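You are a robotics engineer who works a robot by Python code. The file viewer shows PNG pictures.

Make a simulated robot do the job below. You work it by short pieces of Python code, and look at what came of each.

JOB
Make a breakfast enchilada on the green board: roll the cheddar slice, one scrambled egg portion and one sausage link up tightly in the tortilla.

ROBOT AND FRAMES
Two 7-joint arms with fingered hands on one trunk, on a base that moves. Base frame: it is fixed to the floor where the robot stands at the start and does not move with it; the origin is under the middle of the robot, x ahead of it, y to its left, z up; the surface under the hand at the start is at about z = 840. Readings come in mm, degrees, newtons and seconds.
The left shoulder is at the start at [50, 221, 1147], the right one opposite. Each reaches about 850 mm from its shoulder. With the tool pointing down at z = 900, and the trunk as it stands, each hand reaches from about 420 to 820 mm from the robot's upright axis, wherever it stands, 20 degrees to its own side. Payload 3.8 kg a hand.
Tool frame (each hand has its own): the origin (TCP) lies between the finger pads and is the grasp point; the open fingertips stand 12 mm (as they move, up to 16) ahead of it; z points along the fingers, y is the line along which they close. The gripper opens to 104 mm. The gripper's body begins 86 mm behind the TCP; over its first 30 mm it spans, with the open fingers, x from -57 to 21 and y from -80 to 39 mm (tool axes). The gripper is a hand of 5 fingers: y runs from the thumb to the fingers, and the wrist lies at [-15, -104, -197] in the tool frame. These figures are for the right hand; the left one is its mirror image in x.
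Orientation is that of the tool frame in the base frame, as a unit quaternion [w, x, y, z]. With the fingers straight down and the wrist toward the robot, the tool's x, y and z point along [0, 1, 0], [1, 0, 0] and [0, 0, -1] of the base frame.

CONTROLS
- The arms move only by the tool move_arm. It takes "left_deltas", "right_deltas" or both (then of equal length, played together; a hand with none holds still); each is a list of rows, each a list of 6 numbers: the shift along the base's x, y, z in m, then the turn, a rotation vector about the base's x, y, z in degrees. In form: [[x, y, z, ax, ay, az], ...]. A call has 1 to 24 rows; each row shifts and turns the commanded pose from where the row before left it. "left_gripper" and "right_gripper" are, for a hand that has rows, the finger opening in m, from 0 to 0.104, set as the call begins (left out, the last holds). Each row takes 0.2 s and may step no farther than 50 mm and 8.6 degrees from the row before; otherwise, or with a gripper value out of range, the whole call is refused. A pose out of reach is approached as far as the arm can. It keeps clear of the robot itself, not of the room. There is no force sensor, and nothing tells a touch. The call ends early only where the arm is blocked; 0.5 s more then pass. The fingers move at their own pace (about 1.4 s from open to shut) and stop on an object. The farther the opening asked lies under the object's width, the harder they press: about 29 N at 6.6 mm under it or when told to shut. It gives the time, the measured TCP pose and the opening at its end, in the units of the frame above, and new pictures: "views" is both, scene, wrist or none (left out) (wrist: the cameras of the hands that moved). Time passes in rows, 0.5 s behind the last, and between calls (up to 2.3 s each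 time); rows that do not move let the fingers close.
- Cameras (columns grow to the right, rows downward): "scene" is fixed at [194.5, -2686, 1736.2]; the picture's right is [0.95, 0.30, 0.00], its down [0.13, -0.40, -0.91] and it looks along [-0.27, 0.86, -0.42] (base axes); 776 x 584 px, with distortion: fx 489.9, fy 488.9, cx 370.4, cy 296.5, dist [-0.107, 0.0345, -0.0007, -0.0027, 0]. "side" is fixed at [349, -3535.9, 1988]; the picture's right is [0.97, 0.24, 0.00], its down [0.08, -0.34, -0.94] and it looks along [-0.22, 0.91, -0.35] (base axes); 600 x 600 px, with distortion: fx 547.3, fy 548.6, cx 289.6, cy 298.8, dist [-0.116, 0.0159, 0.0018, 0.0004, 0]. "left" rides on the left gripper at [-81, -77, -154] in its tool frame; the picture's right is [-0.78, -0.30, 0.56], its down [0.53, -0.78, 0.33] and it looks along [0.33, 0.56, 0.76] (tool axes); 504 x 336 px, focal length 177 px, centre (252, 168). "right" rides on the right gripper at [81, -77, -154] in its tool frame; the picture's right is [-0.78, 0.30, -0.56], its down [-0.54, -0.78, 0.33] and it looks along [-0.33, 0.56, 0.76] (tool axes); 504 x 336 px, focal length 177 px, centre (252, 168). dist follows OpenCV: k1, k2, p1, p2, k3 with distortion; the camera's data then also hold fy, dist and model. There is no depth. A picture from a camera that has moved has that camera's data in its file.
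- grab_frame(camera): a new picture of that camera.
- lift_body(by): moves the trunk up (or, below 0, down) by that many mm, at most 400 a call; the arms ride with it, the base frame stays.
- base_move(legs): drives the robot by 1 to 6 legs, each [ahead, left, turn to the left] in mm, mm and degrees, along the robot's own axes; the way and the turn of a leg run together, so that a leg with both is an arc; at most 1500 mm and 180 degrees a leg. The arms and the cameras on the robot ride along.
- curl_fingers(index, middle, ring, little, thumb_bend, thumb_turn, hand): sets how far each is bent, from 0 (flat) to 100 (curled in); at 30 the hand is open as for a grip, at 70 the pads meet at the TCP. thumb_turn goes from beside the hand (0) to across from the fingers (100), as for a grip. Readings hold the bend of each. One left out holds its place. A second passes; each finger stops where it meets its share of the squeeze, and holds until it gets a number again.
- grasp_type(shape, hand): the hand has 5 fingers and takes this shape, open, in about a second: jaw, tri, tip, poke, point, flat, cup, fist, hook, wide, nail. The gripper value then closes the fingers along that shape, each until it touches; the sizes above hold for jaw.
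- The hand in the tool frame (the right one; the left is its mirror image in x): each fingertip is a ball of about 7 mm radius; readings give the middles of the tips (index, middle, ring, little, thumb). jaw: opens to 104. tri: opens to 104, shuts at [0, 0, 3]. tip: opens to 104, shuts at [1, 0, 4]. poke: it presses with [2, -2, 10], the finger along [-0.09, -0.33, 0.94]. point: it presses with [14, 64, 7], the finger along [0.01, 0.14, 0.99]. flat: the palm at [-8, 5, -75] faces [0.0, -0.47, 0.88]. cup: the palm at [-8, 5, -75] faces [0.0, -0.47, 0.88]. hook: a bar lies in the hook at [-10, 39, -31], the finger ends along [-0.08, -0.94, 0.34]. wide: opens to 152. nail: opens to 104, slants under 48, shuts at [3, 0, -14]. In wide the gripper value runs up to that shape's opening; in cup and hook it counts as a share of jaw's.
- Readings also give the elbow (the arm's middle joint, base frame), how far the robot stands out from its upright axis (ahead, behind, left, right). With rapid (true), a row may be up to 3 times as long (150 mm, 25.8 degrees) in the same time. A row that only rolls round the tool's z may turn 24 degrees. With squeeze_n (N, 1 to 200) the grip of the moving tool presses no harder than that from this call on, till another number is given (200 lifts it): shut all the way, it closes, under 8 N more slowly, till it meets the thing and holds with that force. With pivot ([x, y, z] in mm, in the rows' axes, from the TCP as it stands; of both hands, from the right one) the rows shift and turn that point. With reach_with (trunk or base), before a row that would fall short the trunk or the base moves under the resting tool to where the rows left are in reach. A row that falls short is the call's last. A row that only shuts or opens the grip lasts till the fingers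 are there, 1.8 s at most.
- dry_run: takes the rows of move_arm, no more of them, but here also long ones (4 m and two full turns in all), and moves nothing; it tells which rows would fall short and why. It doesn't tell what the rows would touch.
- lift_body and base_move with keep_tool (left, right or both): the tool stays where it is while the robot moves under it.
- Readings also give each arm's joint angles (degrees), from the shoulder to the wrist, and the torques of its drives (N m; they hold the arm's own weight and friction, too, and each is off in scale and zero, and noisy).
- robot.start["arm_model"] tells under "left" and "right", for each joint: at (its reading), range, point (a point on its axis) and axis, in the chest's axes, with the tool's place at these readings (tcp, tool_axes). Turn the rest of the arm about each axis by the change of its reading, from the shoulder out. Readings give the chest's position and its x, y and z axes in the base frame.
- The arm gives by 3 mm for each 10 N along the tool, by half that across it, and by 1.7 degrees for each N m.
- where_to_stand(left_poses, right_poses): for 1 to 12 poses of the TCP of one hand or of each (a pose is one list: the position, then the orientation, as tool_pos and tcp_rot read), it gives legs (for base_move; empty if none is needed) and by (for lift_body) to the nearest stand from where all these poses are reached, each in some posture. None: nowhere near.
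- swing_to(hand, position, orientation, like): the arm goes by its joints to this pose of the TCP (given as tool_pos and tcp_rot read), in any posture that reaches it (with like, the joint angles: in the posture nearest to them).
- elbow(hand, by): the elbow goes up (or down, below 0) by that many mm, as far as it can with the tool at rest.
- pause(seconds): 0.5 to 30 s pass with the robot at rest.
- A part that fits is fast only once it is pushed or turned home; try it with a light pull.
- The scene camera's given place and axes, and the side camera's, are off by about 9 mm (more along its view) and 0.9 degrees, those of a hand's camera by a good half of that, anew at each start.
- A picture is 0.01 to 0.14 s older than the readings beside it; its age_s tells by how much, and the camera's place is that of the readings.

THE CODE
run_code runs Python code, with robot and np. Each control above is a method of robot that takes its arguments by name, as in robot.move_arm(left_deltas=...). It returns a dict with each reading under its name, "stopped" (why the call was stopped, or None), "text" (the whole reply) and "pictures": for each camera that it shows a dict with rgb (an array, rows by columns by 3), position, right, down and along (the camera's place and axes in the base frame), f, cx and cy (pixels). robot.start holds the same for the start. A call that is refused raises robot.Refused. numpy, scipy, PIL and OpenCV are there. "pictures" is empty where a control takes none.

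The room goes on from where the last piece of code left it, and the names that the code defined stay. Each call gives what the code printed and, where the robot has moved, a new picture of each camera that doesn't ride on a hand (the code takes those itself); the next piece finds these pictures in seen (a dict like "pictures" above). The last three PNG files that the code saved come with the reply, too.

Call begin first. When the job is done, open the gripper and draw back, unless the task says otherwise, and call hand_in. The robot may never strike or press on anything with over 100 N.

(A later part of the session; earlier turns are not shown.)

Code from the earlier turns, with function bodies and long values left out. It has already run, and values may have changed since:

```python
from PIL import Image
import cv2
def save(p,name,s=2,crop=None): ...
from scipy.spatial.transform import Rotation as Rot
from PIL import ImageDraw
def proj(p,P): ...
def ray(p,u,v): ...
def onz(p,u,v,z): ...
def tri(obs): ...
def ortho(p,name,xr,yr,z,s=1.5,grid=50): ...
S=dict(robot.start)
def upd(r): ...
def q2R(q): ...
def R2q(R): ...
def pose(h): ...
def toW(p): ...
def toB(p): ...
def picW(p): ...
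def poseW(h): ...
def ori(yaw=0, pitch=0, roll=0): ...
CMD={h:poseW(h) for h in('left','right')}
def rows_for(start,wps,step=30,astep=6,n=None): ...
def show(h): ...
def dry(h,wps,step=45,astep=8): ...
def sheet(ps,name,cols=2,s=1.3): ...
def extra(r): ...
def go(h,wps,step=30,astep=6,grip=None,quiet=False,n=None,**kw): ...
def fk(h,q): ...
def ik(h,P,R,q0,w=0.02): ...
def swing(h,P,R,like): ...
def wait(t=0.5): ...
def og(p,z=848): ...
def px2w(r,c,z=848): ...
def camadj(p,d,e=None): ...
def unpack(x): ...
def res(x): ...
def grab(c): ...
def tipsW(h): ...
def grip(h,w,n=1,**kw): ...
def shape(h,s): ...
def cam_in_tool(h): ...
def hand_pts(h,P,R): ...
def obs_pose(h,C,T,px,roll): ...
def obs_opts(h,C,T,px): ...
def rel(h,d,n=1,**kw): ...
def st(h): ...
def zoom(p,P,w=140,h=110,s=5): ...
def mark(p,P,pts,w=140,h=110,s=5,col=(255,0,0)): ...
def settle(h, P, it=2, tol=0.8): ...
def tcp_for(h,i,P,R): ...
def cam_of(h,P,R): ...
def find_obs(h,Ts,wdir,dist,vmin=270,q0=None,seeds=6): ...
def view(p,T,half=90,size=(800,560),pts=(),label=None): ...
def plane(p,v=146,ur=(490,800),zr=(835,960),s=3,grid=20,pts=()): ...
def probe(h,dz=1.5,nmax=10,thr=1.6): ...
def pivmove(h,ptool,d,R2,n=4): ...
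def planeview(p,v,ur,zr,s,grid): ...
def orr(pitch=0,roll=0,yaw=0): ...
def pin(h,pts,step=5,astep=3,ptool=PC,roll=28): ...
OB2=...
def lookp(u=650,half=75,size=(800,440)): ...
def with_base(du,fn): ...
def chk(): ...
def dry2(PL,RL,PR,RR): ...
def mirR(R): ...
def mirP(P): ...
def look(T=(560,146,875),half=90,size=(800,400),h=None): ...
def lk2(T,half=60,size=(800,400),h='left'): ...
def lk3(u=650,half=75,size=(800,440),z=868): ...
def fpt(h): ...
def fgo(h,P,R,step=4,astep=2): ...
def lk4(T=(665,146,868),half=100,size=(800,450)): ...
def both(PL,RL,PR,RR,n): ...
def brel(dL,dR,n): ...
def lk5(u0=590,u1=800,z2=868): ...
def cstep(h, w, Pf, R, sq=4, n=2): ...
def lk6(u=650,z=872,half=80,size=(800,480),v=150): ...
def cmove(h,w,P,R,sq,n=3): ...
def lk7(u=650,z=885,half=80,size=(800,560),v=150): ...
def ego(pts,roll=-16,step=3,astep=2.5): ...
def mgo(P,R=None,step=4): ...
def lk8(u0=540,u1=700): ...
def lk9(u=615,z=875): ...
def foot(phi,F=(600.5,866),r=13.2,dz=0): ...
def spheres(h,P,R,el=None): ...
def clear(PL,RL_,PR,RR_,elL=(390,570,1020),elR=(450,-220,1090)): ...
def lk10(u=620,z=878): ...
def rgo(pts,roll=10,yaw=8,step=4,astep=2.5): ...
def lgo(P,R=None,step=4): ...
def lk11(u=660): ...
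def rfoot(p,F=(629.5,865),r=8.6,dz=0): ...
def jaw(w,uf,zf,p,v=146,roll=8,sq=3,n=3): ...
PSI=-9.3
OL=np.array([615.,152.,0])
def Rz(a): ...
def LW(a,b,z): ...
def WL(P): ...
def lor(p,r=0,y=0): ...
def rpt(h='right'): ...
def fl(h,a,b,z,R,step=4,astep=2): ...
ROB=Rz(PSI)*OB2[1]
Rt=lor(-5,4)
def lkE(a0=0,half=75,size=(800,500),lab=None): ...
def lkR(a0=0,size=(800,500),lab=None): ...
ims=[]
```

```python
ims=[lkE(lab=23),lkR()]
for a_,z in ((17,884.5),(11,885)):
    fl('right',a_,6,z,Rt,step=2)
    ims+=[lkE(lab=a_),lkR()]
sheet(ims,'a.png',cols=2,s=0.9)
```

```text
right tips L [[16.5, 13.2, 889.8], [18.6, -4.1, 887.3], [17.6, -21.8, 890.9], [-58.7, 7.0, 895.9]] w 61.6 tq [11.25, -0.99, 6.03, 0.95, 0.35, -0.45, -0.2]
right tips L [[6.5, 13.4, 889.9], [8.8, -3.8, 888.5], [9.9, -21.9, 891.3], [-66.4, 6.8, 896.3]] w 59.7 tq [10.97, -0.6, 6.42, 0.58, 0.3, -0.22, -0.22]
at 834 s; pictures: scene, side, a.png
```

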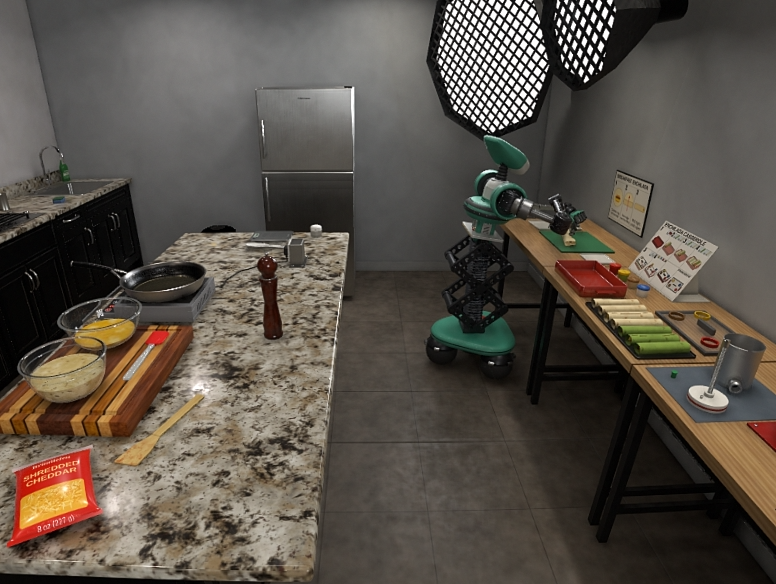

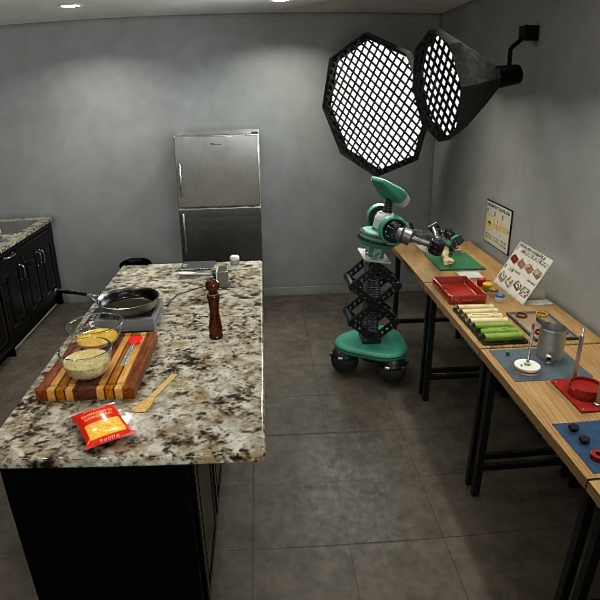

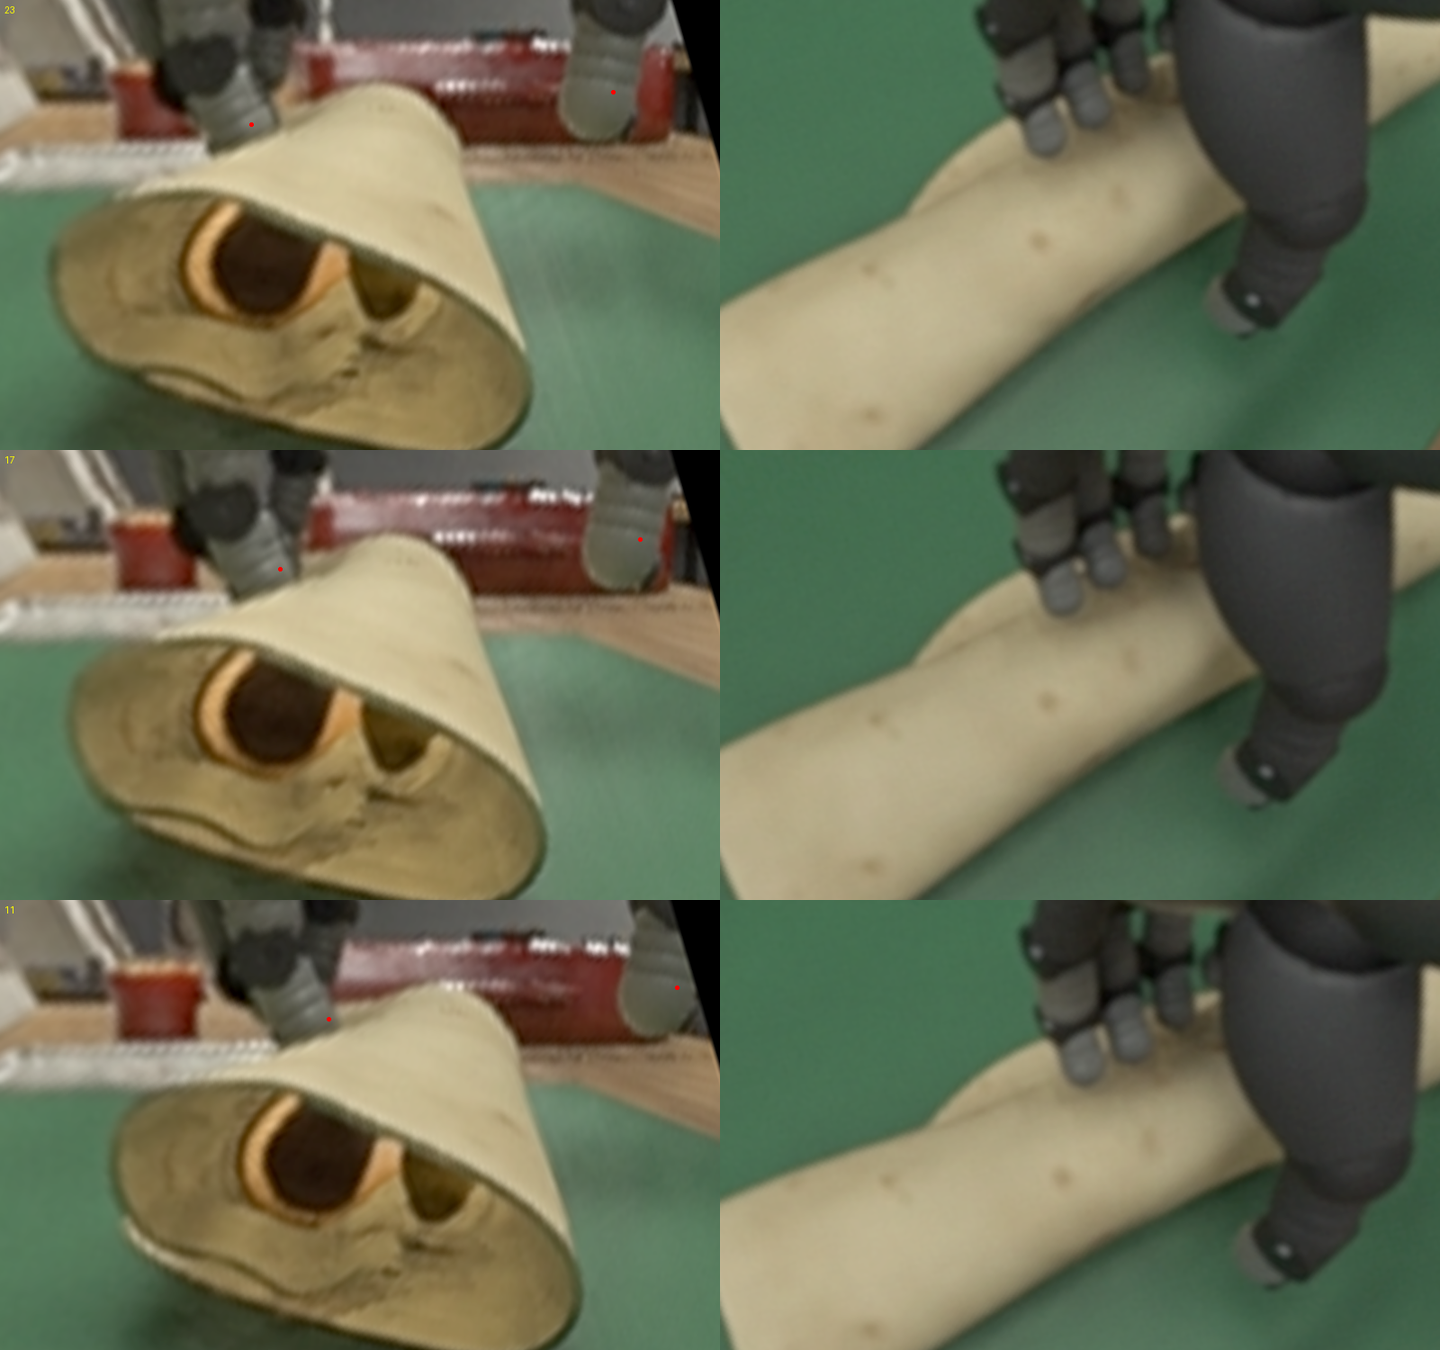

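```python
ims=[]
for a_,z in ((19,885),(26,885),(33,885)):
    fl('right',a_,6,z,Rt,step=2)
    ims+=[lkE(lab=a_),lkR(5)]
sheet(ims,'a.png',cols=2,s=0.9)
```

```text
right tips L [[17.8, 13.2, 885.8], [17.9, -3.7, 885.2], [18.9, -21.8, 888.0], [-57.3, 7.2, 893.8]] w 61.1 tq [13.79, -0.1, 8.79, 0.62, -0.71, 0.09, -0.2]
right tips L [[24.8, 13.9, 886.8], [24.8, -3.0, 886.2], [25.9, -21.2, 889.0], [-50.3, 7.8, 894.8]] w 61.1 tq [14.14, -0.02, 8.77, 1.03, -0.85, 0.07, -0.16]
right tips L [[31.9, 12.8, 887.5], [31.9, -4.1, 886.9], [33.0, -22.3, 889.7], [-43.2, 6.7, 895.5]] w 61.1 tq [14.48, -1.02, 8.75, 0.55, -0.74, -0.06, -0.21]
at 838 s; pictures: scene, side, a.png
```

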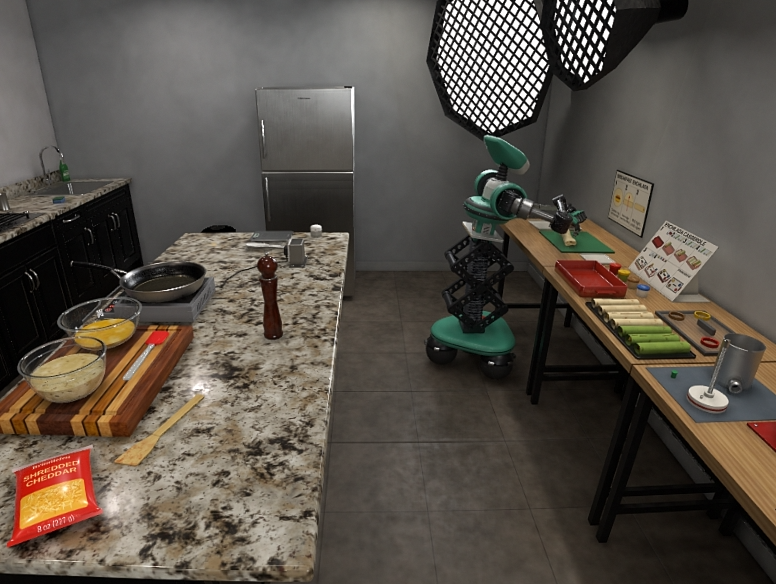

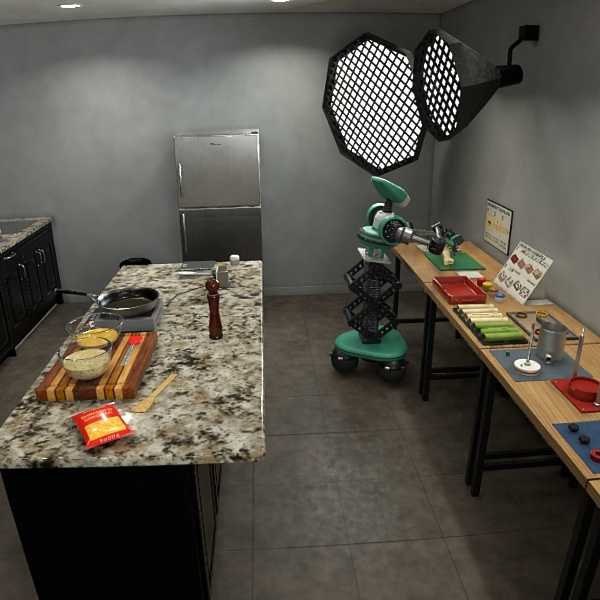

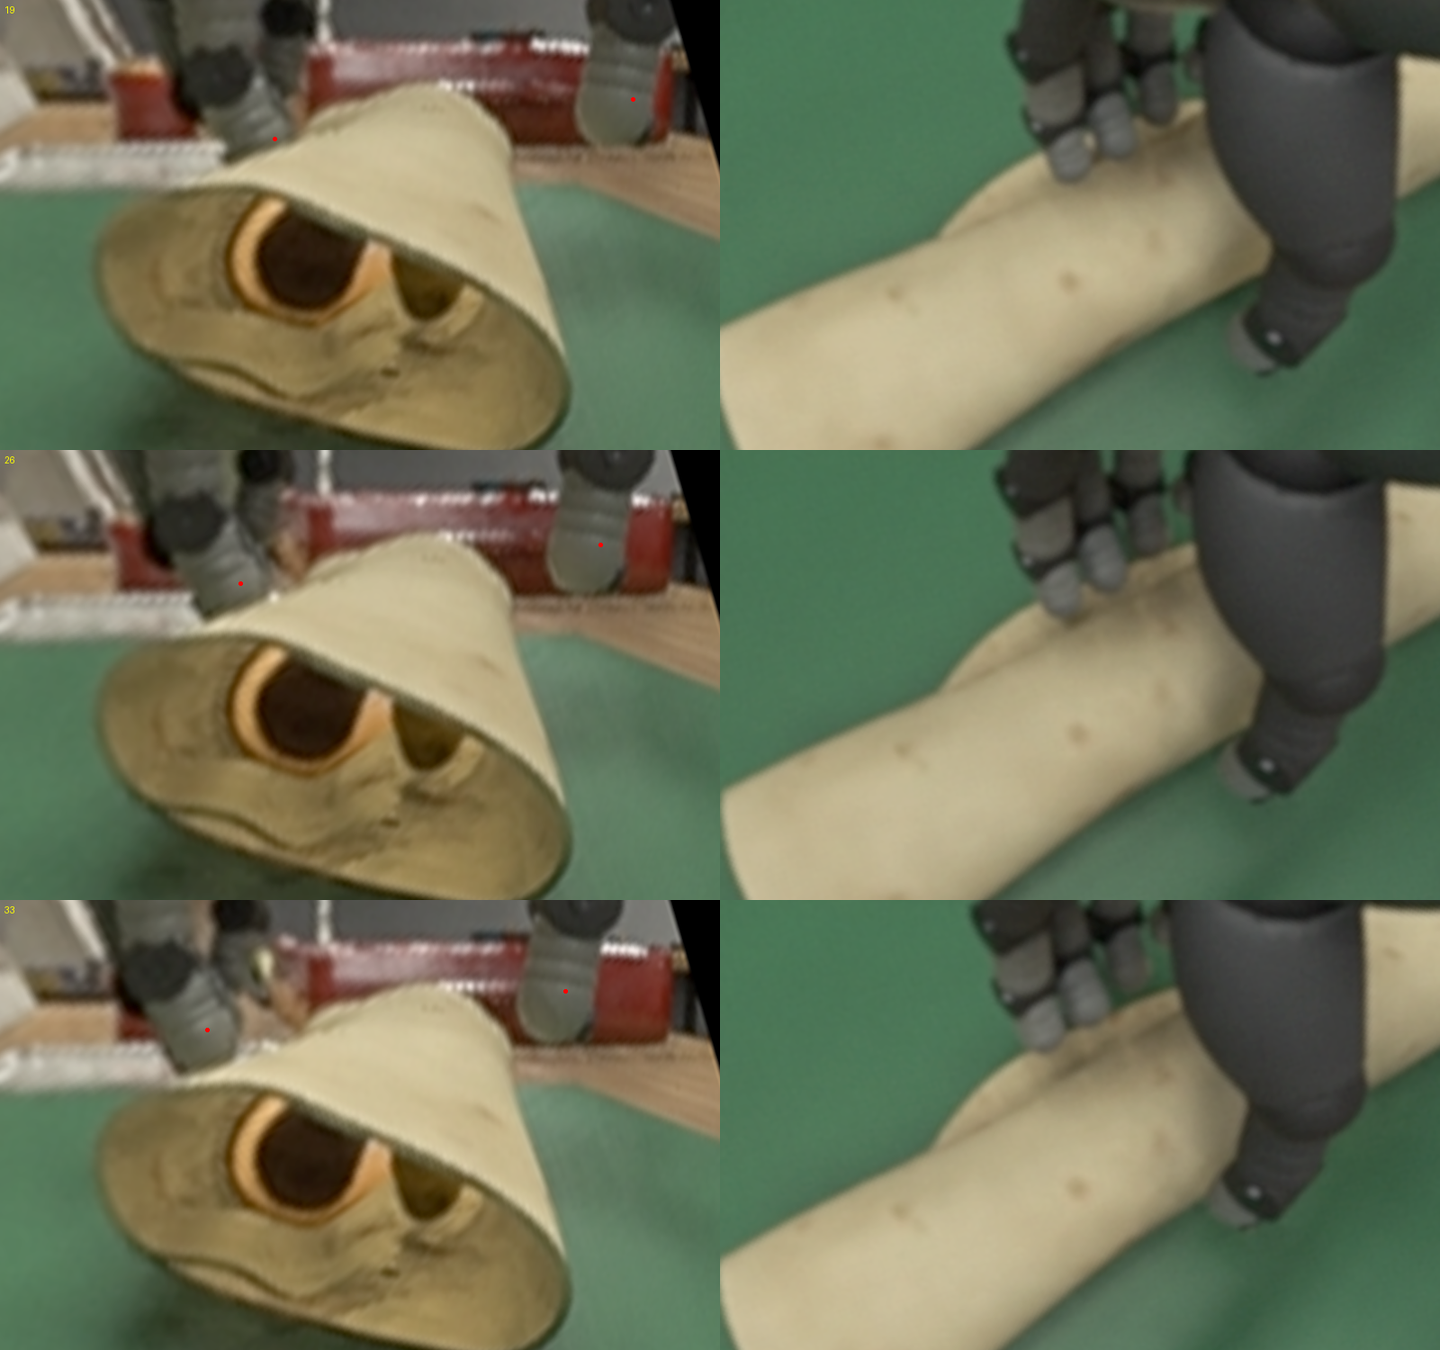

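```python
fl('right',30,6,902,Rt,step=8)
fl('right',0,6,902,Rt,step=10)
ims=[]
for z in (895,891,888):
    fl('right',0,6,z,Rt,step=3)
    ims+=[lkE(lab=z),lkR(5)]
sheet(ims,'a.png',cols=2,s=0.9)
```

```text
right tips L [[27.2, 15.2, 903.8], [27.2, -1.7, 903.2], [28.3, -19.9, 906.0], [-47.9, 9.1, 911.8]] w 61.1 tq [14.61, -0.85, 8.89, 0.42, -0.75, 0.11, -0.22]
right tips L [[-1.4, 15.7, 903.3], [-1.4, -1.2, 902.7], [-0.3, -19.4, 905.5], [-76.6, 9.5, 911.0]] w 61.1 tq [13.03, -1.0, 8.1, 0.42, -0.84, -0.08, -0.12]
right tips L [[-1.1, 13.9, 897.0], [-1.0, -3.0, 896.4], [0.1, -21.1, 899.2], [-76.2, 7.7, 904.7]] w 61.1 tq [12.84, -0.19, 7.79, 0.85, -0.69, 0.01, -0.16]
right tips L [[-1.8, 13.8, 893.8], [-0.5, -3.3, 893.9], [0.0, -20.8, 895.6], [-76.2, 8.2, 900.7]] w 61.1 tq [11.58, -0.8, 6.68, 0.4, -0.26, -0.16, -0.23]
right tips L [[0.1, 14.8, 894.7], [1.1, -2.4, 894.0], [1.7, -19.9, 895.7], [-74.6, 9.1, 900.6]] w 60.3 tq [10.54, -0.47, 5.42, 0.31, 0.25, -0.34, -0.19]
at 843 s; pictures: scene, side, a.png
```

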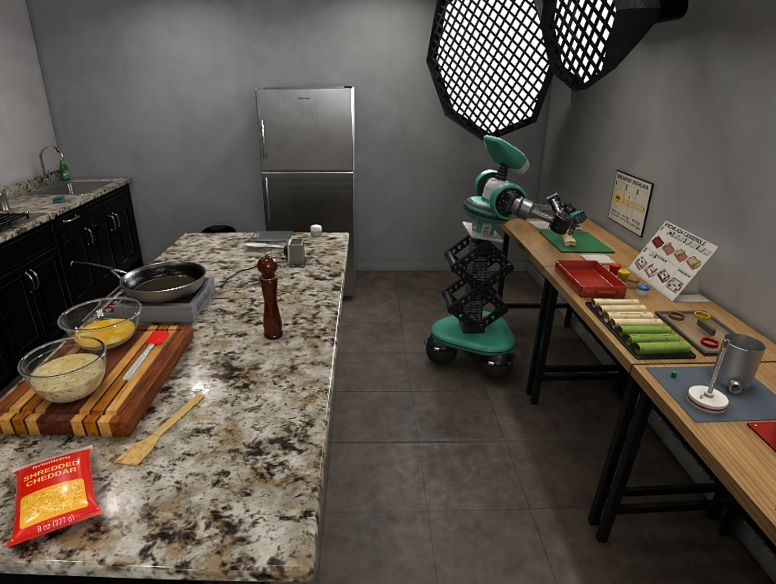

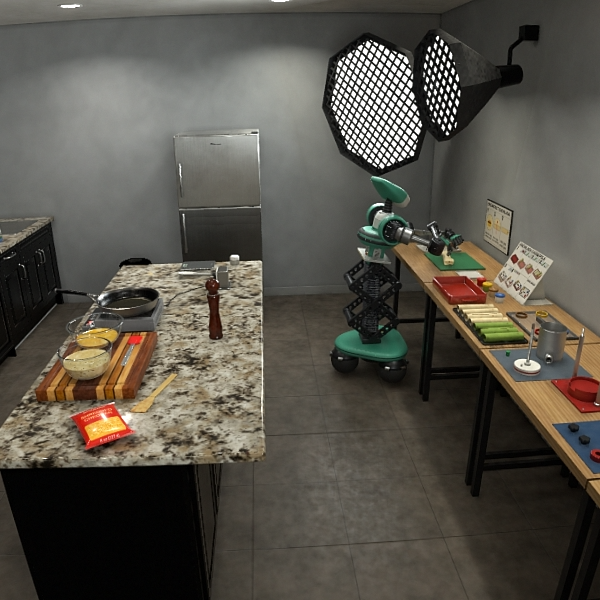

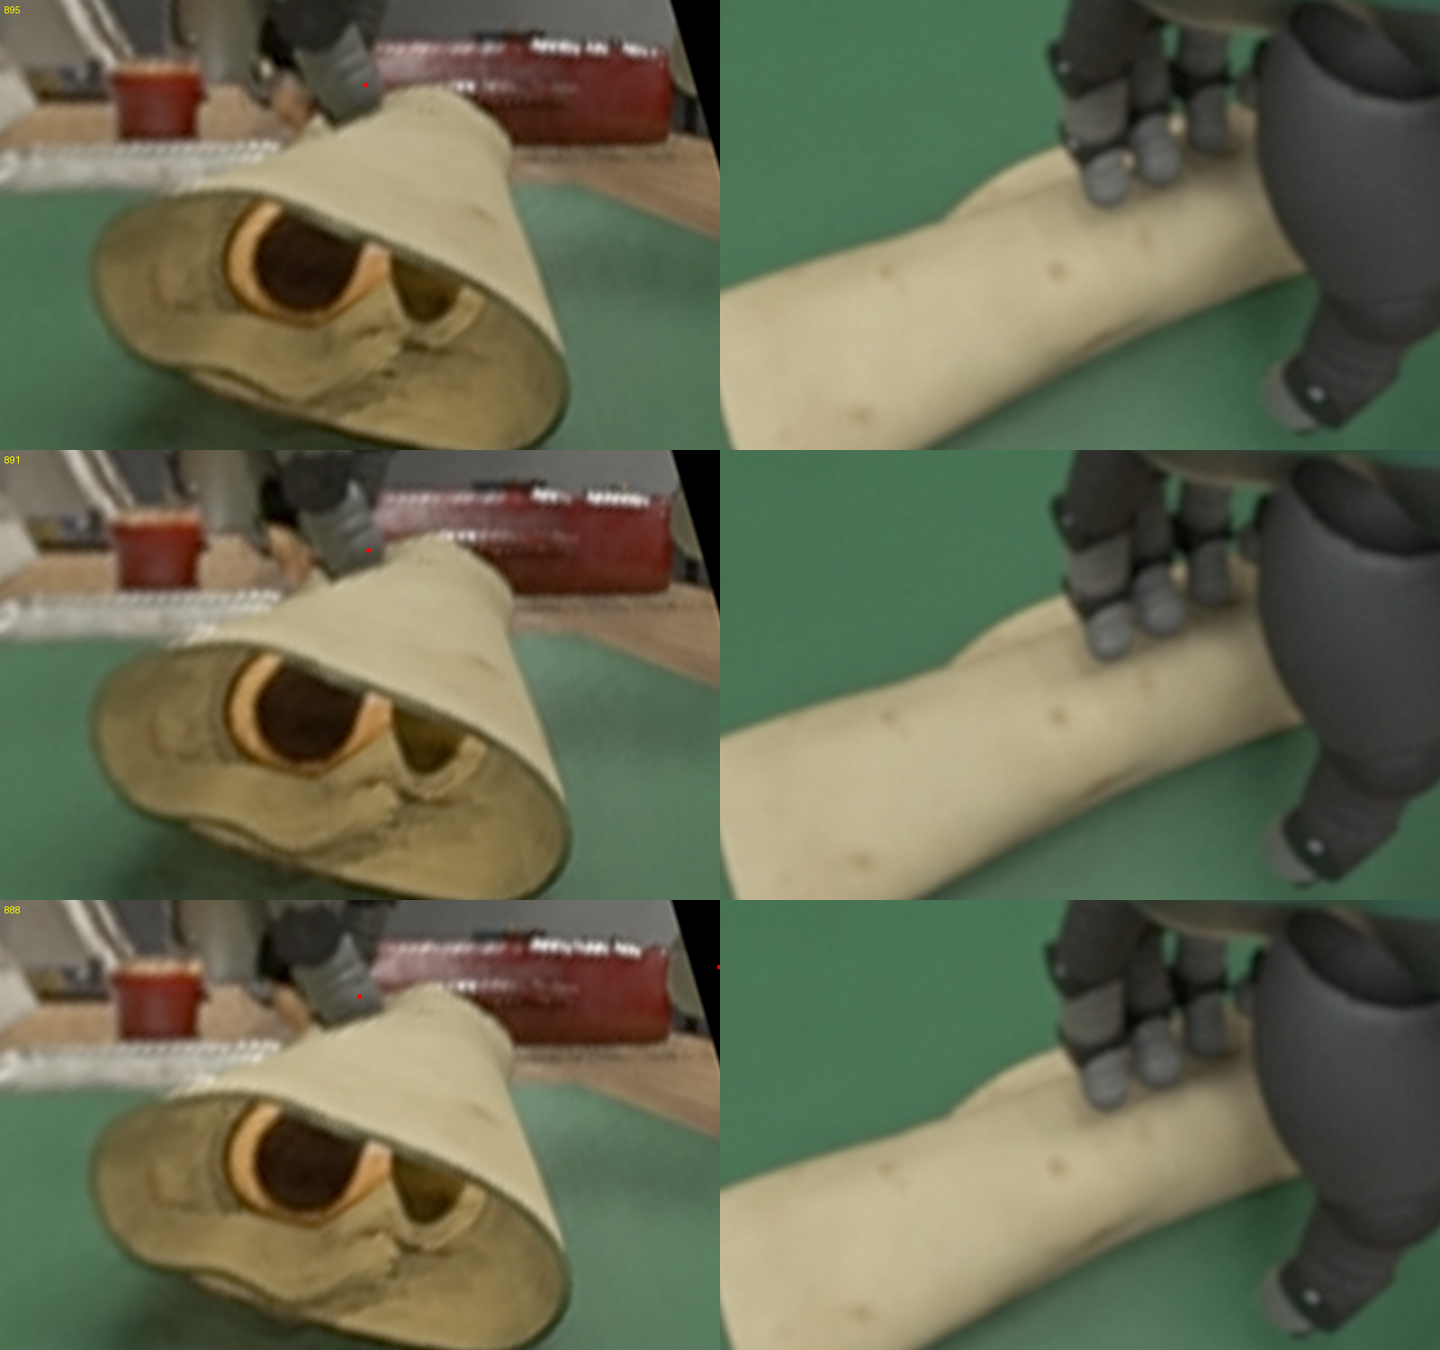

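```python
ims=[]
for a_,z in ((7,889),(13,889),(19,889)):
    fl('right',a_,6,z,Rt,step=2)
    ims+=[lkE(lab=a_),lkR(5)]
sheet(ims,'a.png',cols=2,s=0.9)
```

```text
right tips L [[7.4, 13.9, 893.7], [7.0, -2.7, 892.7], [8.6, -21.2, 895.9], [-67.6, 7.8, 900.9]] w 60.4 tq [12.23, -0.39, 7.01, 0.4, -0.09, 0.05, -0.21]
right tips L [[11.5, 15.0, 891.1], [11.2, -1.6, 890.1], [12.8, -20.1, 893.3], [-63.4, 8.9, 898.5]] w 60.7 tq [11.94, -0.35, 7.28, 0.26, -0.3, 0.06, -0.19]
right tips L [[17.9, 13.5, 891.1], [17.6, -3.1, 890.2], [19.3, -21.6, 893.3], [-57.0, 7.3, 898.8]] w 60.3 tq [13.52, -0.95, 7.9, 0.8, -0.58, 0.04, -0.11]
at 847 s; pictures: scene, side, a.png
```

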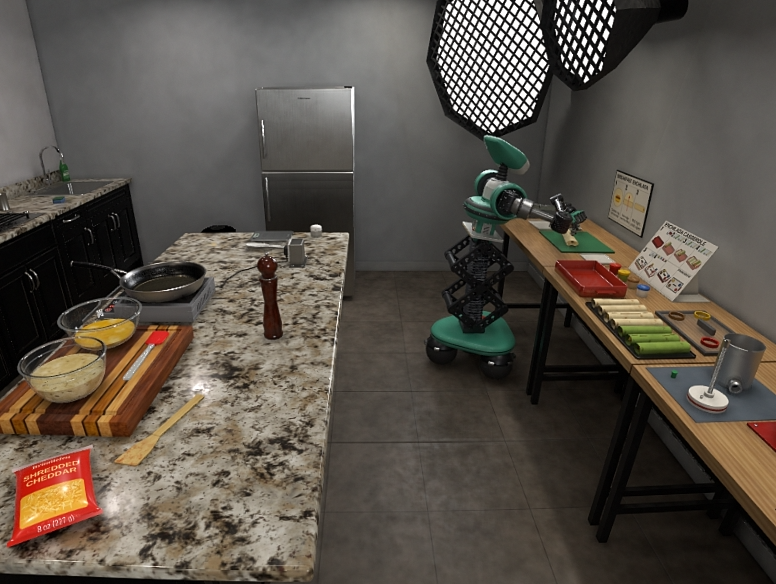

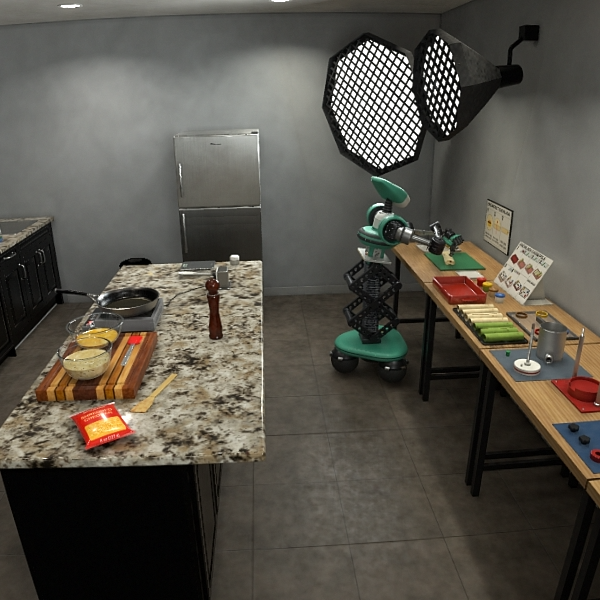

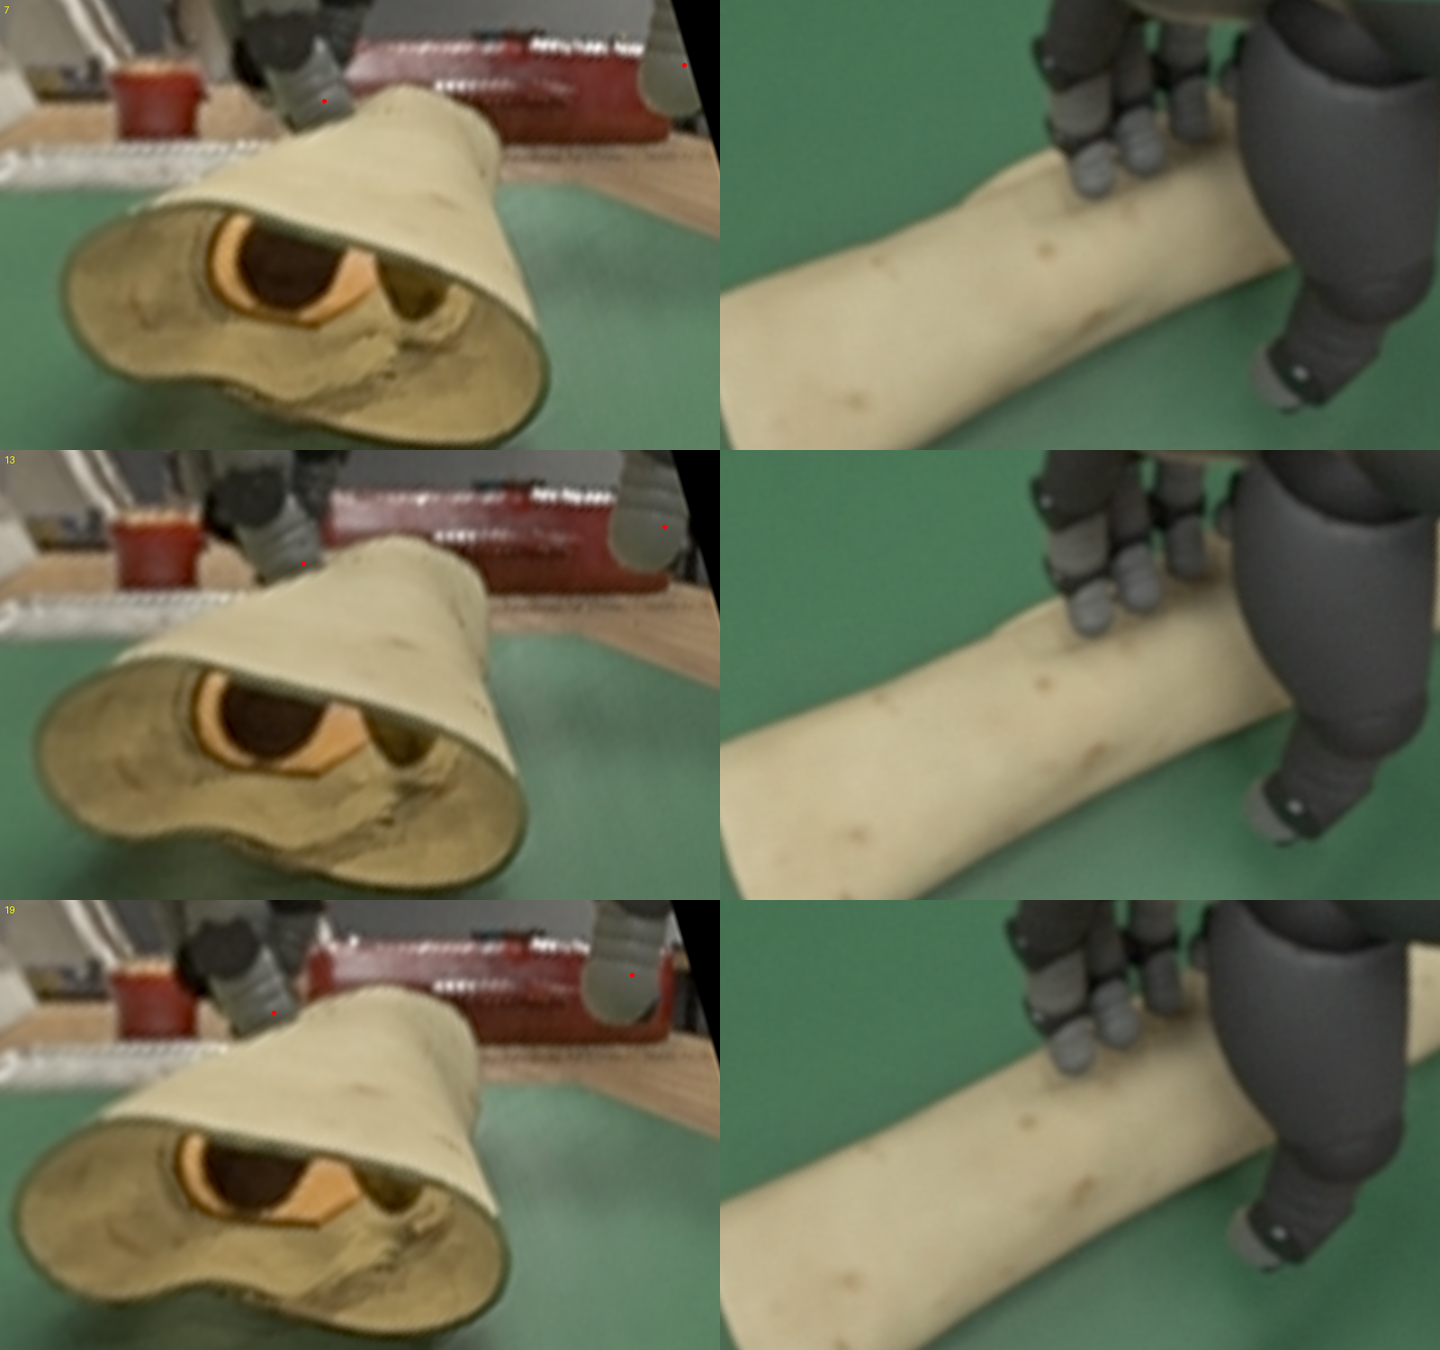

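```python
fl('right',19,6,905,Rt,step=4)
ims=[lkE(lab='released'),lkR(5)]
rel('right',(5,0,30),n=3)
go('right',((650,60,965),orr(-30,8)),quiet=True)
def top(name=None,a0=0,s=4.5,z=868):
    b=grab('right')
    A=np.arange(a0+75,a0-65,-1/s);B=np.arange(160,-160,-1/s)
    X,Y=np.meshgrid(A,B,indexing='ij'); P=OL+Rz(PSI).apply(np.stack([X,Y,np.full_like(X,z)],-1).reshape(-1,3)); 
    uv=proj(b,P.reshape(X.shape+(3,))).astype(np.float32)
    im=cv2.remap(np.asarray(b['rgb']).astype(np.uint8),uv[...,0],uv[...,1],cv2.INTER_CUBIC)
    I=Image.fromarray(im); D=ImageDraw.Draw(I,'RGBA')
    for x in range(int(np.ceil((a0-65)/10)*10),int(a0+75),10):
        D.line([(0,(a0+75-x)*s),(I.width,(a0+75-x)*s)],fill=(0,255,255,60)); D.text((2,(a0+75-x)*s),str(x),fill=(255,255,255,255))
    for y in range(-160,161,20):
        D.line([((160-y)*s,0),((160-y)*s,I.height)],fill=(0,255,255,60)); D.text(((160-y)*s+2,2),str(y),fill=(255,255,255,255))
    print('cam L',np.round(WL(b['position'])))
    if name: I.save(name)
    return I
sheet(ims,'b.png',cols=2,s=0.9)
top('a.png')
```

```text
right tips L [[17.3, 14.3, 907.1], [18.1, -2.4, 906.6], [18.7, -20.7, 909.3], [-57.6, 8.1, 914.8]] w 60.3 tq [14.24, -1.0, 8.67, 0.27, -0.78, -0.06, -0.2]
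cam L [  55.  -23. 1157.]
at 850 s; pictures: scene, side, b.png, a.png
```

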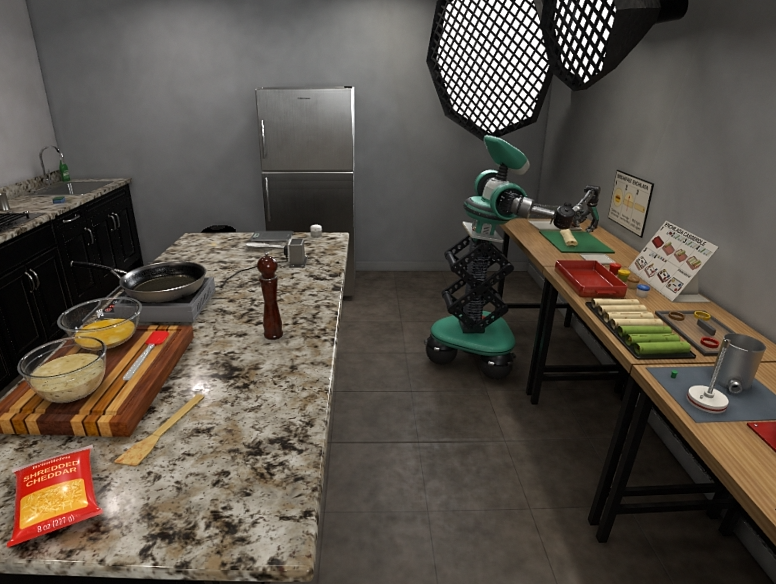

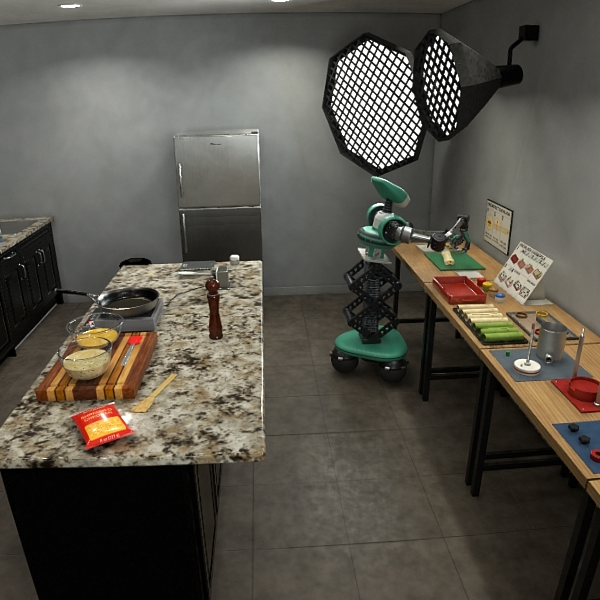

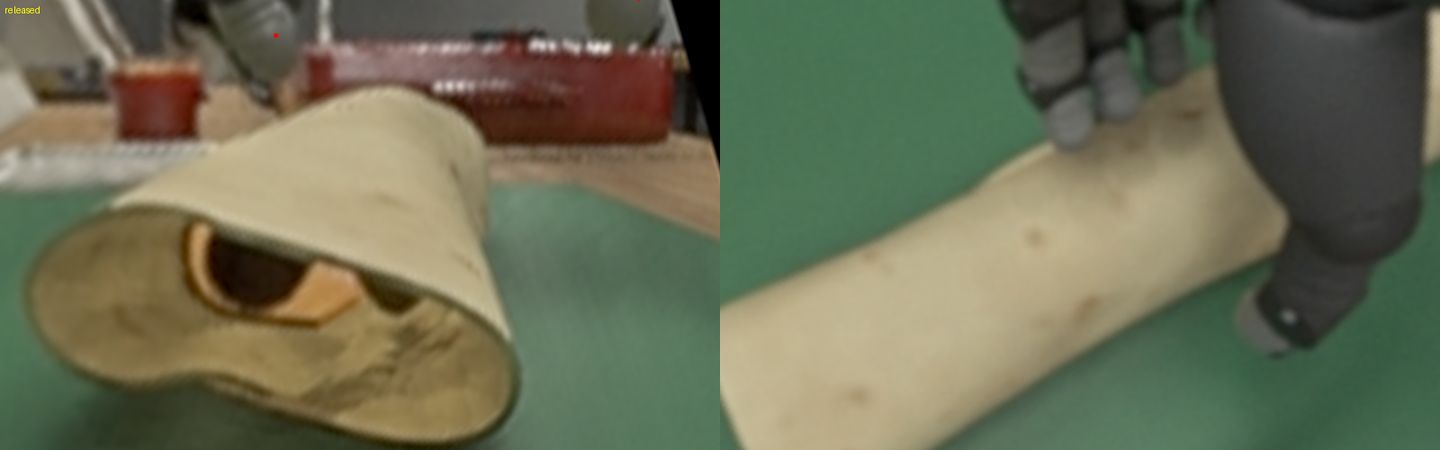

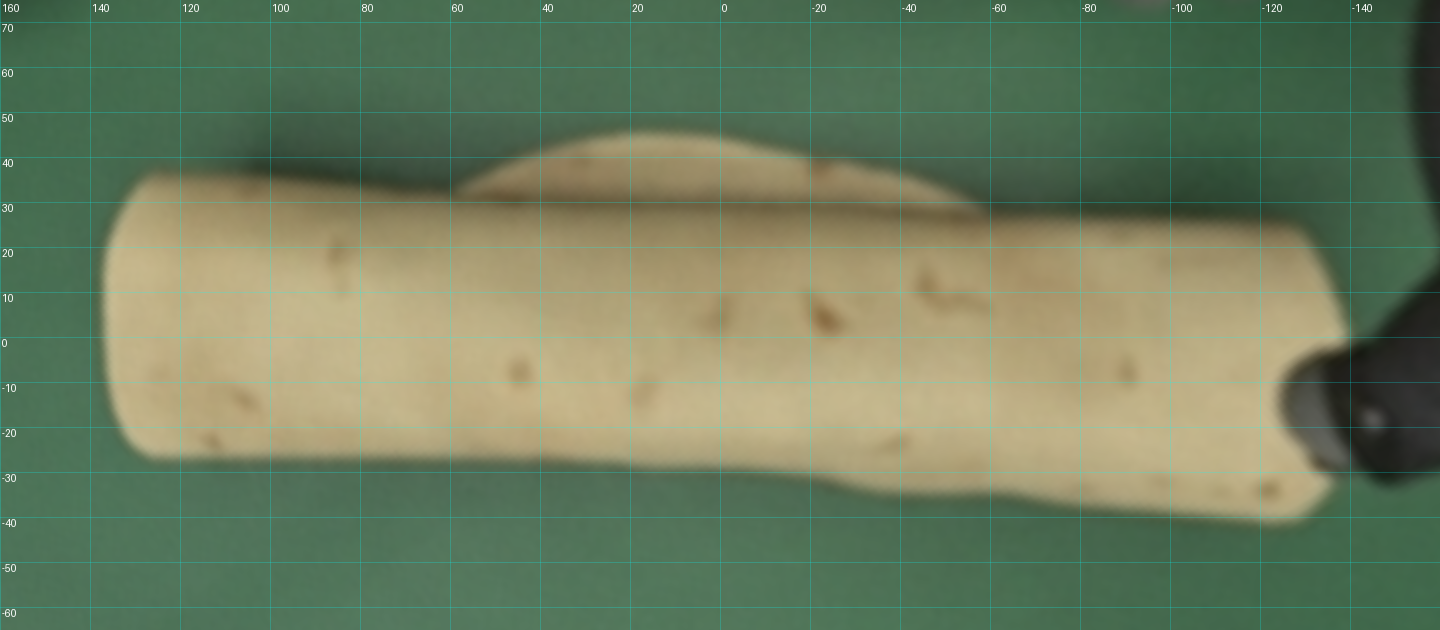

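```python
def jl(w,af,zf,p,b=6,roll=6,sq=3,n=3):
    R=lor(p,roll); f=fpt('right').copy(); f[1]=w/2+6.5
    rows,end=rows_for(CMD['right'],[(LW(af,b,zf)-R.apply(f),R)],n=n)
    r=upd(robot.move_arm(right_deltas=rows+[[0]*6],right_gripper=w/1000,squeeze_n=sq)); ex=extra(r)
    if ex: print('EXTRA',ex)
    CMD['right']=end; rpt()
grip('right',72)
R=lor(17,6)
dry('right',[(LW(38,6,935)-R.apply(fpt('right')),R),(LW(36,6,886)-R.apply(fpt('right')),R)])
go('right',(LW(38,6,935)-R.apply(fpt('right')),R),quiet=True)
fl('right',38,6,900,R,step=10)
fl('right',37,6,888,R,step=4)
sheet([lkE(),lkR(5)],'a.png',cols=2,s=0.9)
```

```text
every row is in reach
right fingertips at the last pose, as now bent (base frame): [[574.0, 346.0, 889.0], [576.0, 330.0, 886.0], [579.0, 312.0, 889.0], [578.0, 297.0, 899.0], [492.0, 329.0, 863.0]]
right tips L [[37.9, 12.4, 902.0], [37.7, -4.8, 900.4], [37.7, -22.8, 902.1], [-46.9, 5.3, 875.7]] w 72.5 tq [12.93, -0.99, 8.4, 0.81, -1.17, -0.02, -0.15]
right tips L [[35.0, 13.8, 890.0], [34.8, -3.4, 888.4], [34.8, -21.4, 890.1], [-49.7, 6.7, 863.7]] w 72.5 tq [12.5, -0.83, 8.2, 1.06, -1.24, -0.07, -0.13]
at 855 s; pictures: scene, side, a.png
```

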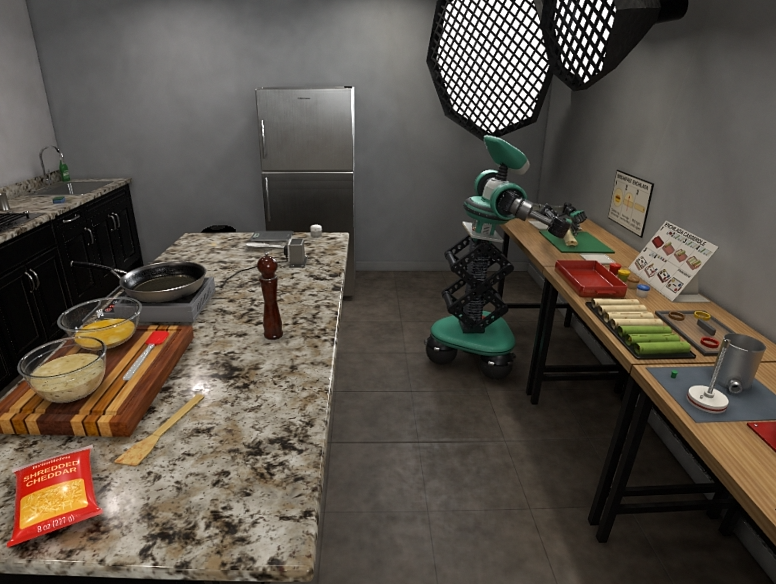

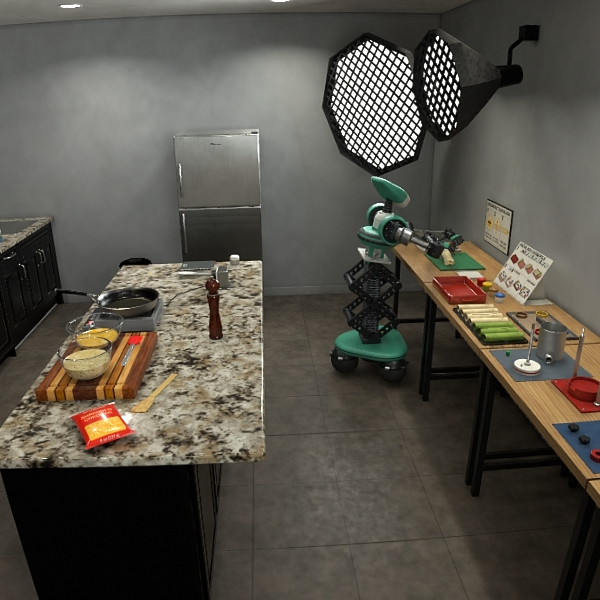

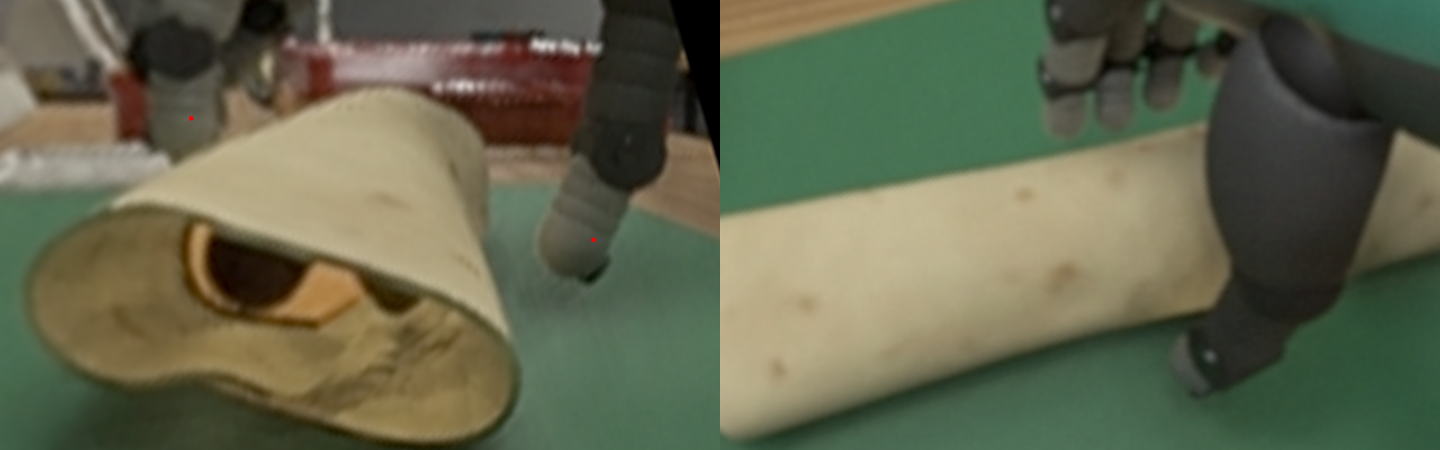

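```python
ims=[]
for w,af,zf,p in ((58,32,883,17),(51,31,882,16),(44,31,881,14)):
    jl(w,af,zf,p,sq=4,n=4)
    ims+=[lkE(lab=w),lkR(5)]
sheet(ims,'a.png',cols=2,s=0.9)
```

```text
right tips L [[29.8, 13.8, 884.7], [31.5, -4.2, 882.8], [30.5, -20.7, 885.2], [-38.5, 6.6, 864.2]] w 57.5 tq [12.4, -0.82, 8.12, 1.11, -1.24, -0.02, -0.12]
right tips L [[27.7, 12.5, 884.2], [28.9, -3.7, 882.8], [24.5, -20.4, 883.0], [-33.4, 6.5, 867.2]] w 46.6 tq [12.54, -1.18, 7.56, 1.13, -0.75, -0.08, -0.18]
right tips L [[29.5, 13.9, 883.2], [31.2, -2.9, 881.9], [27.7, -20.5, 883.5], [-29.4, 7.9, 867.8]] w 45.0 tq [12.6, -0.61, 8.21, 0.82, -1.29, -0.02, -0.11]
at 860 s; pictures: scene, side, a.png
```

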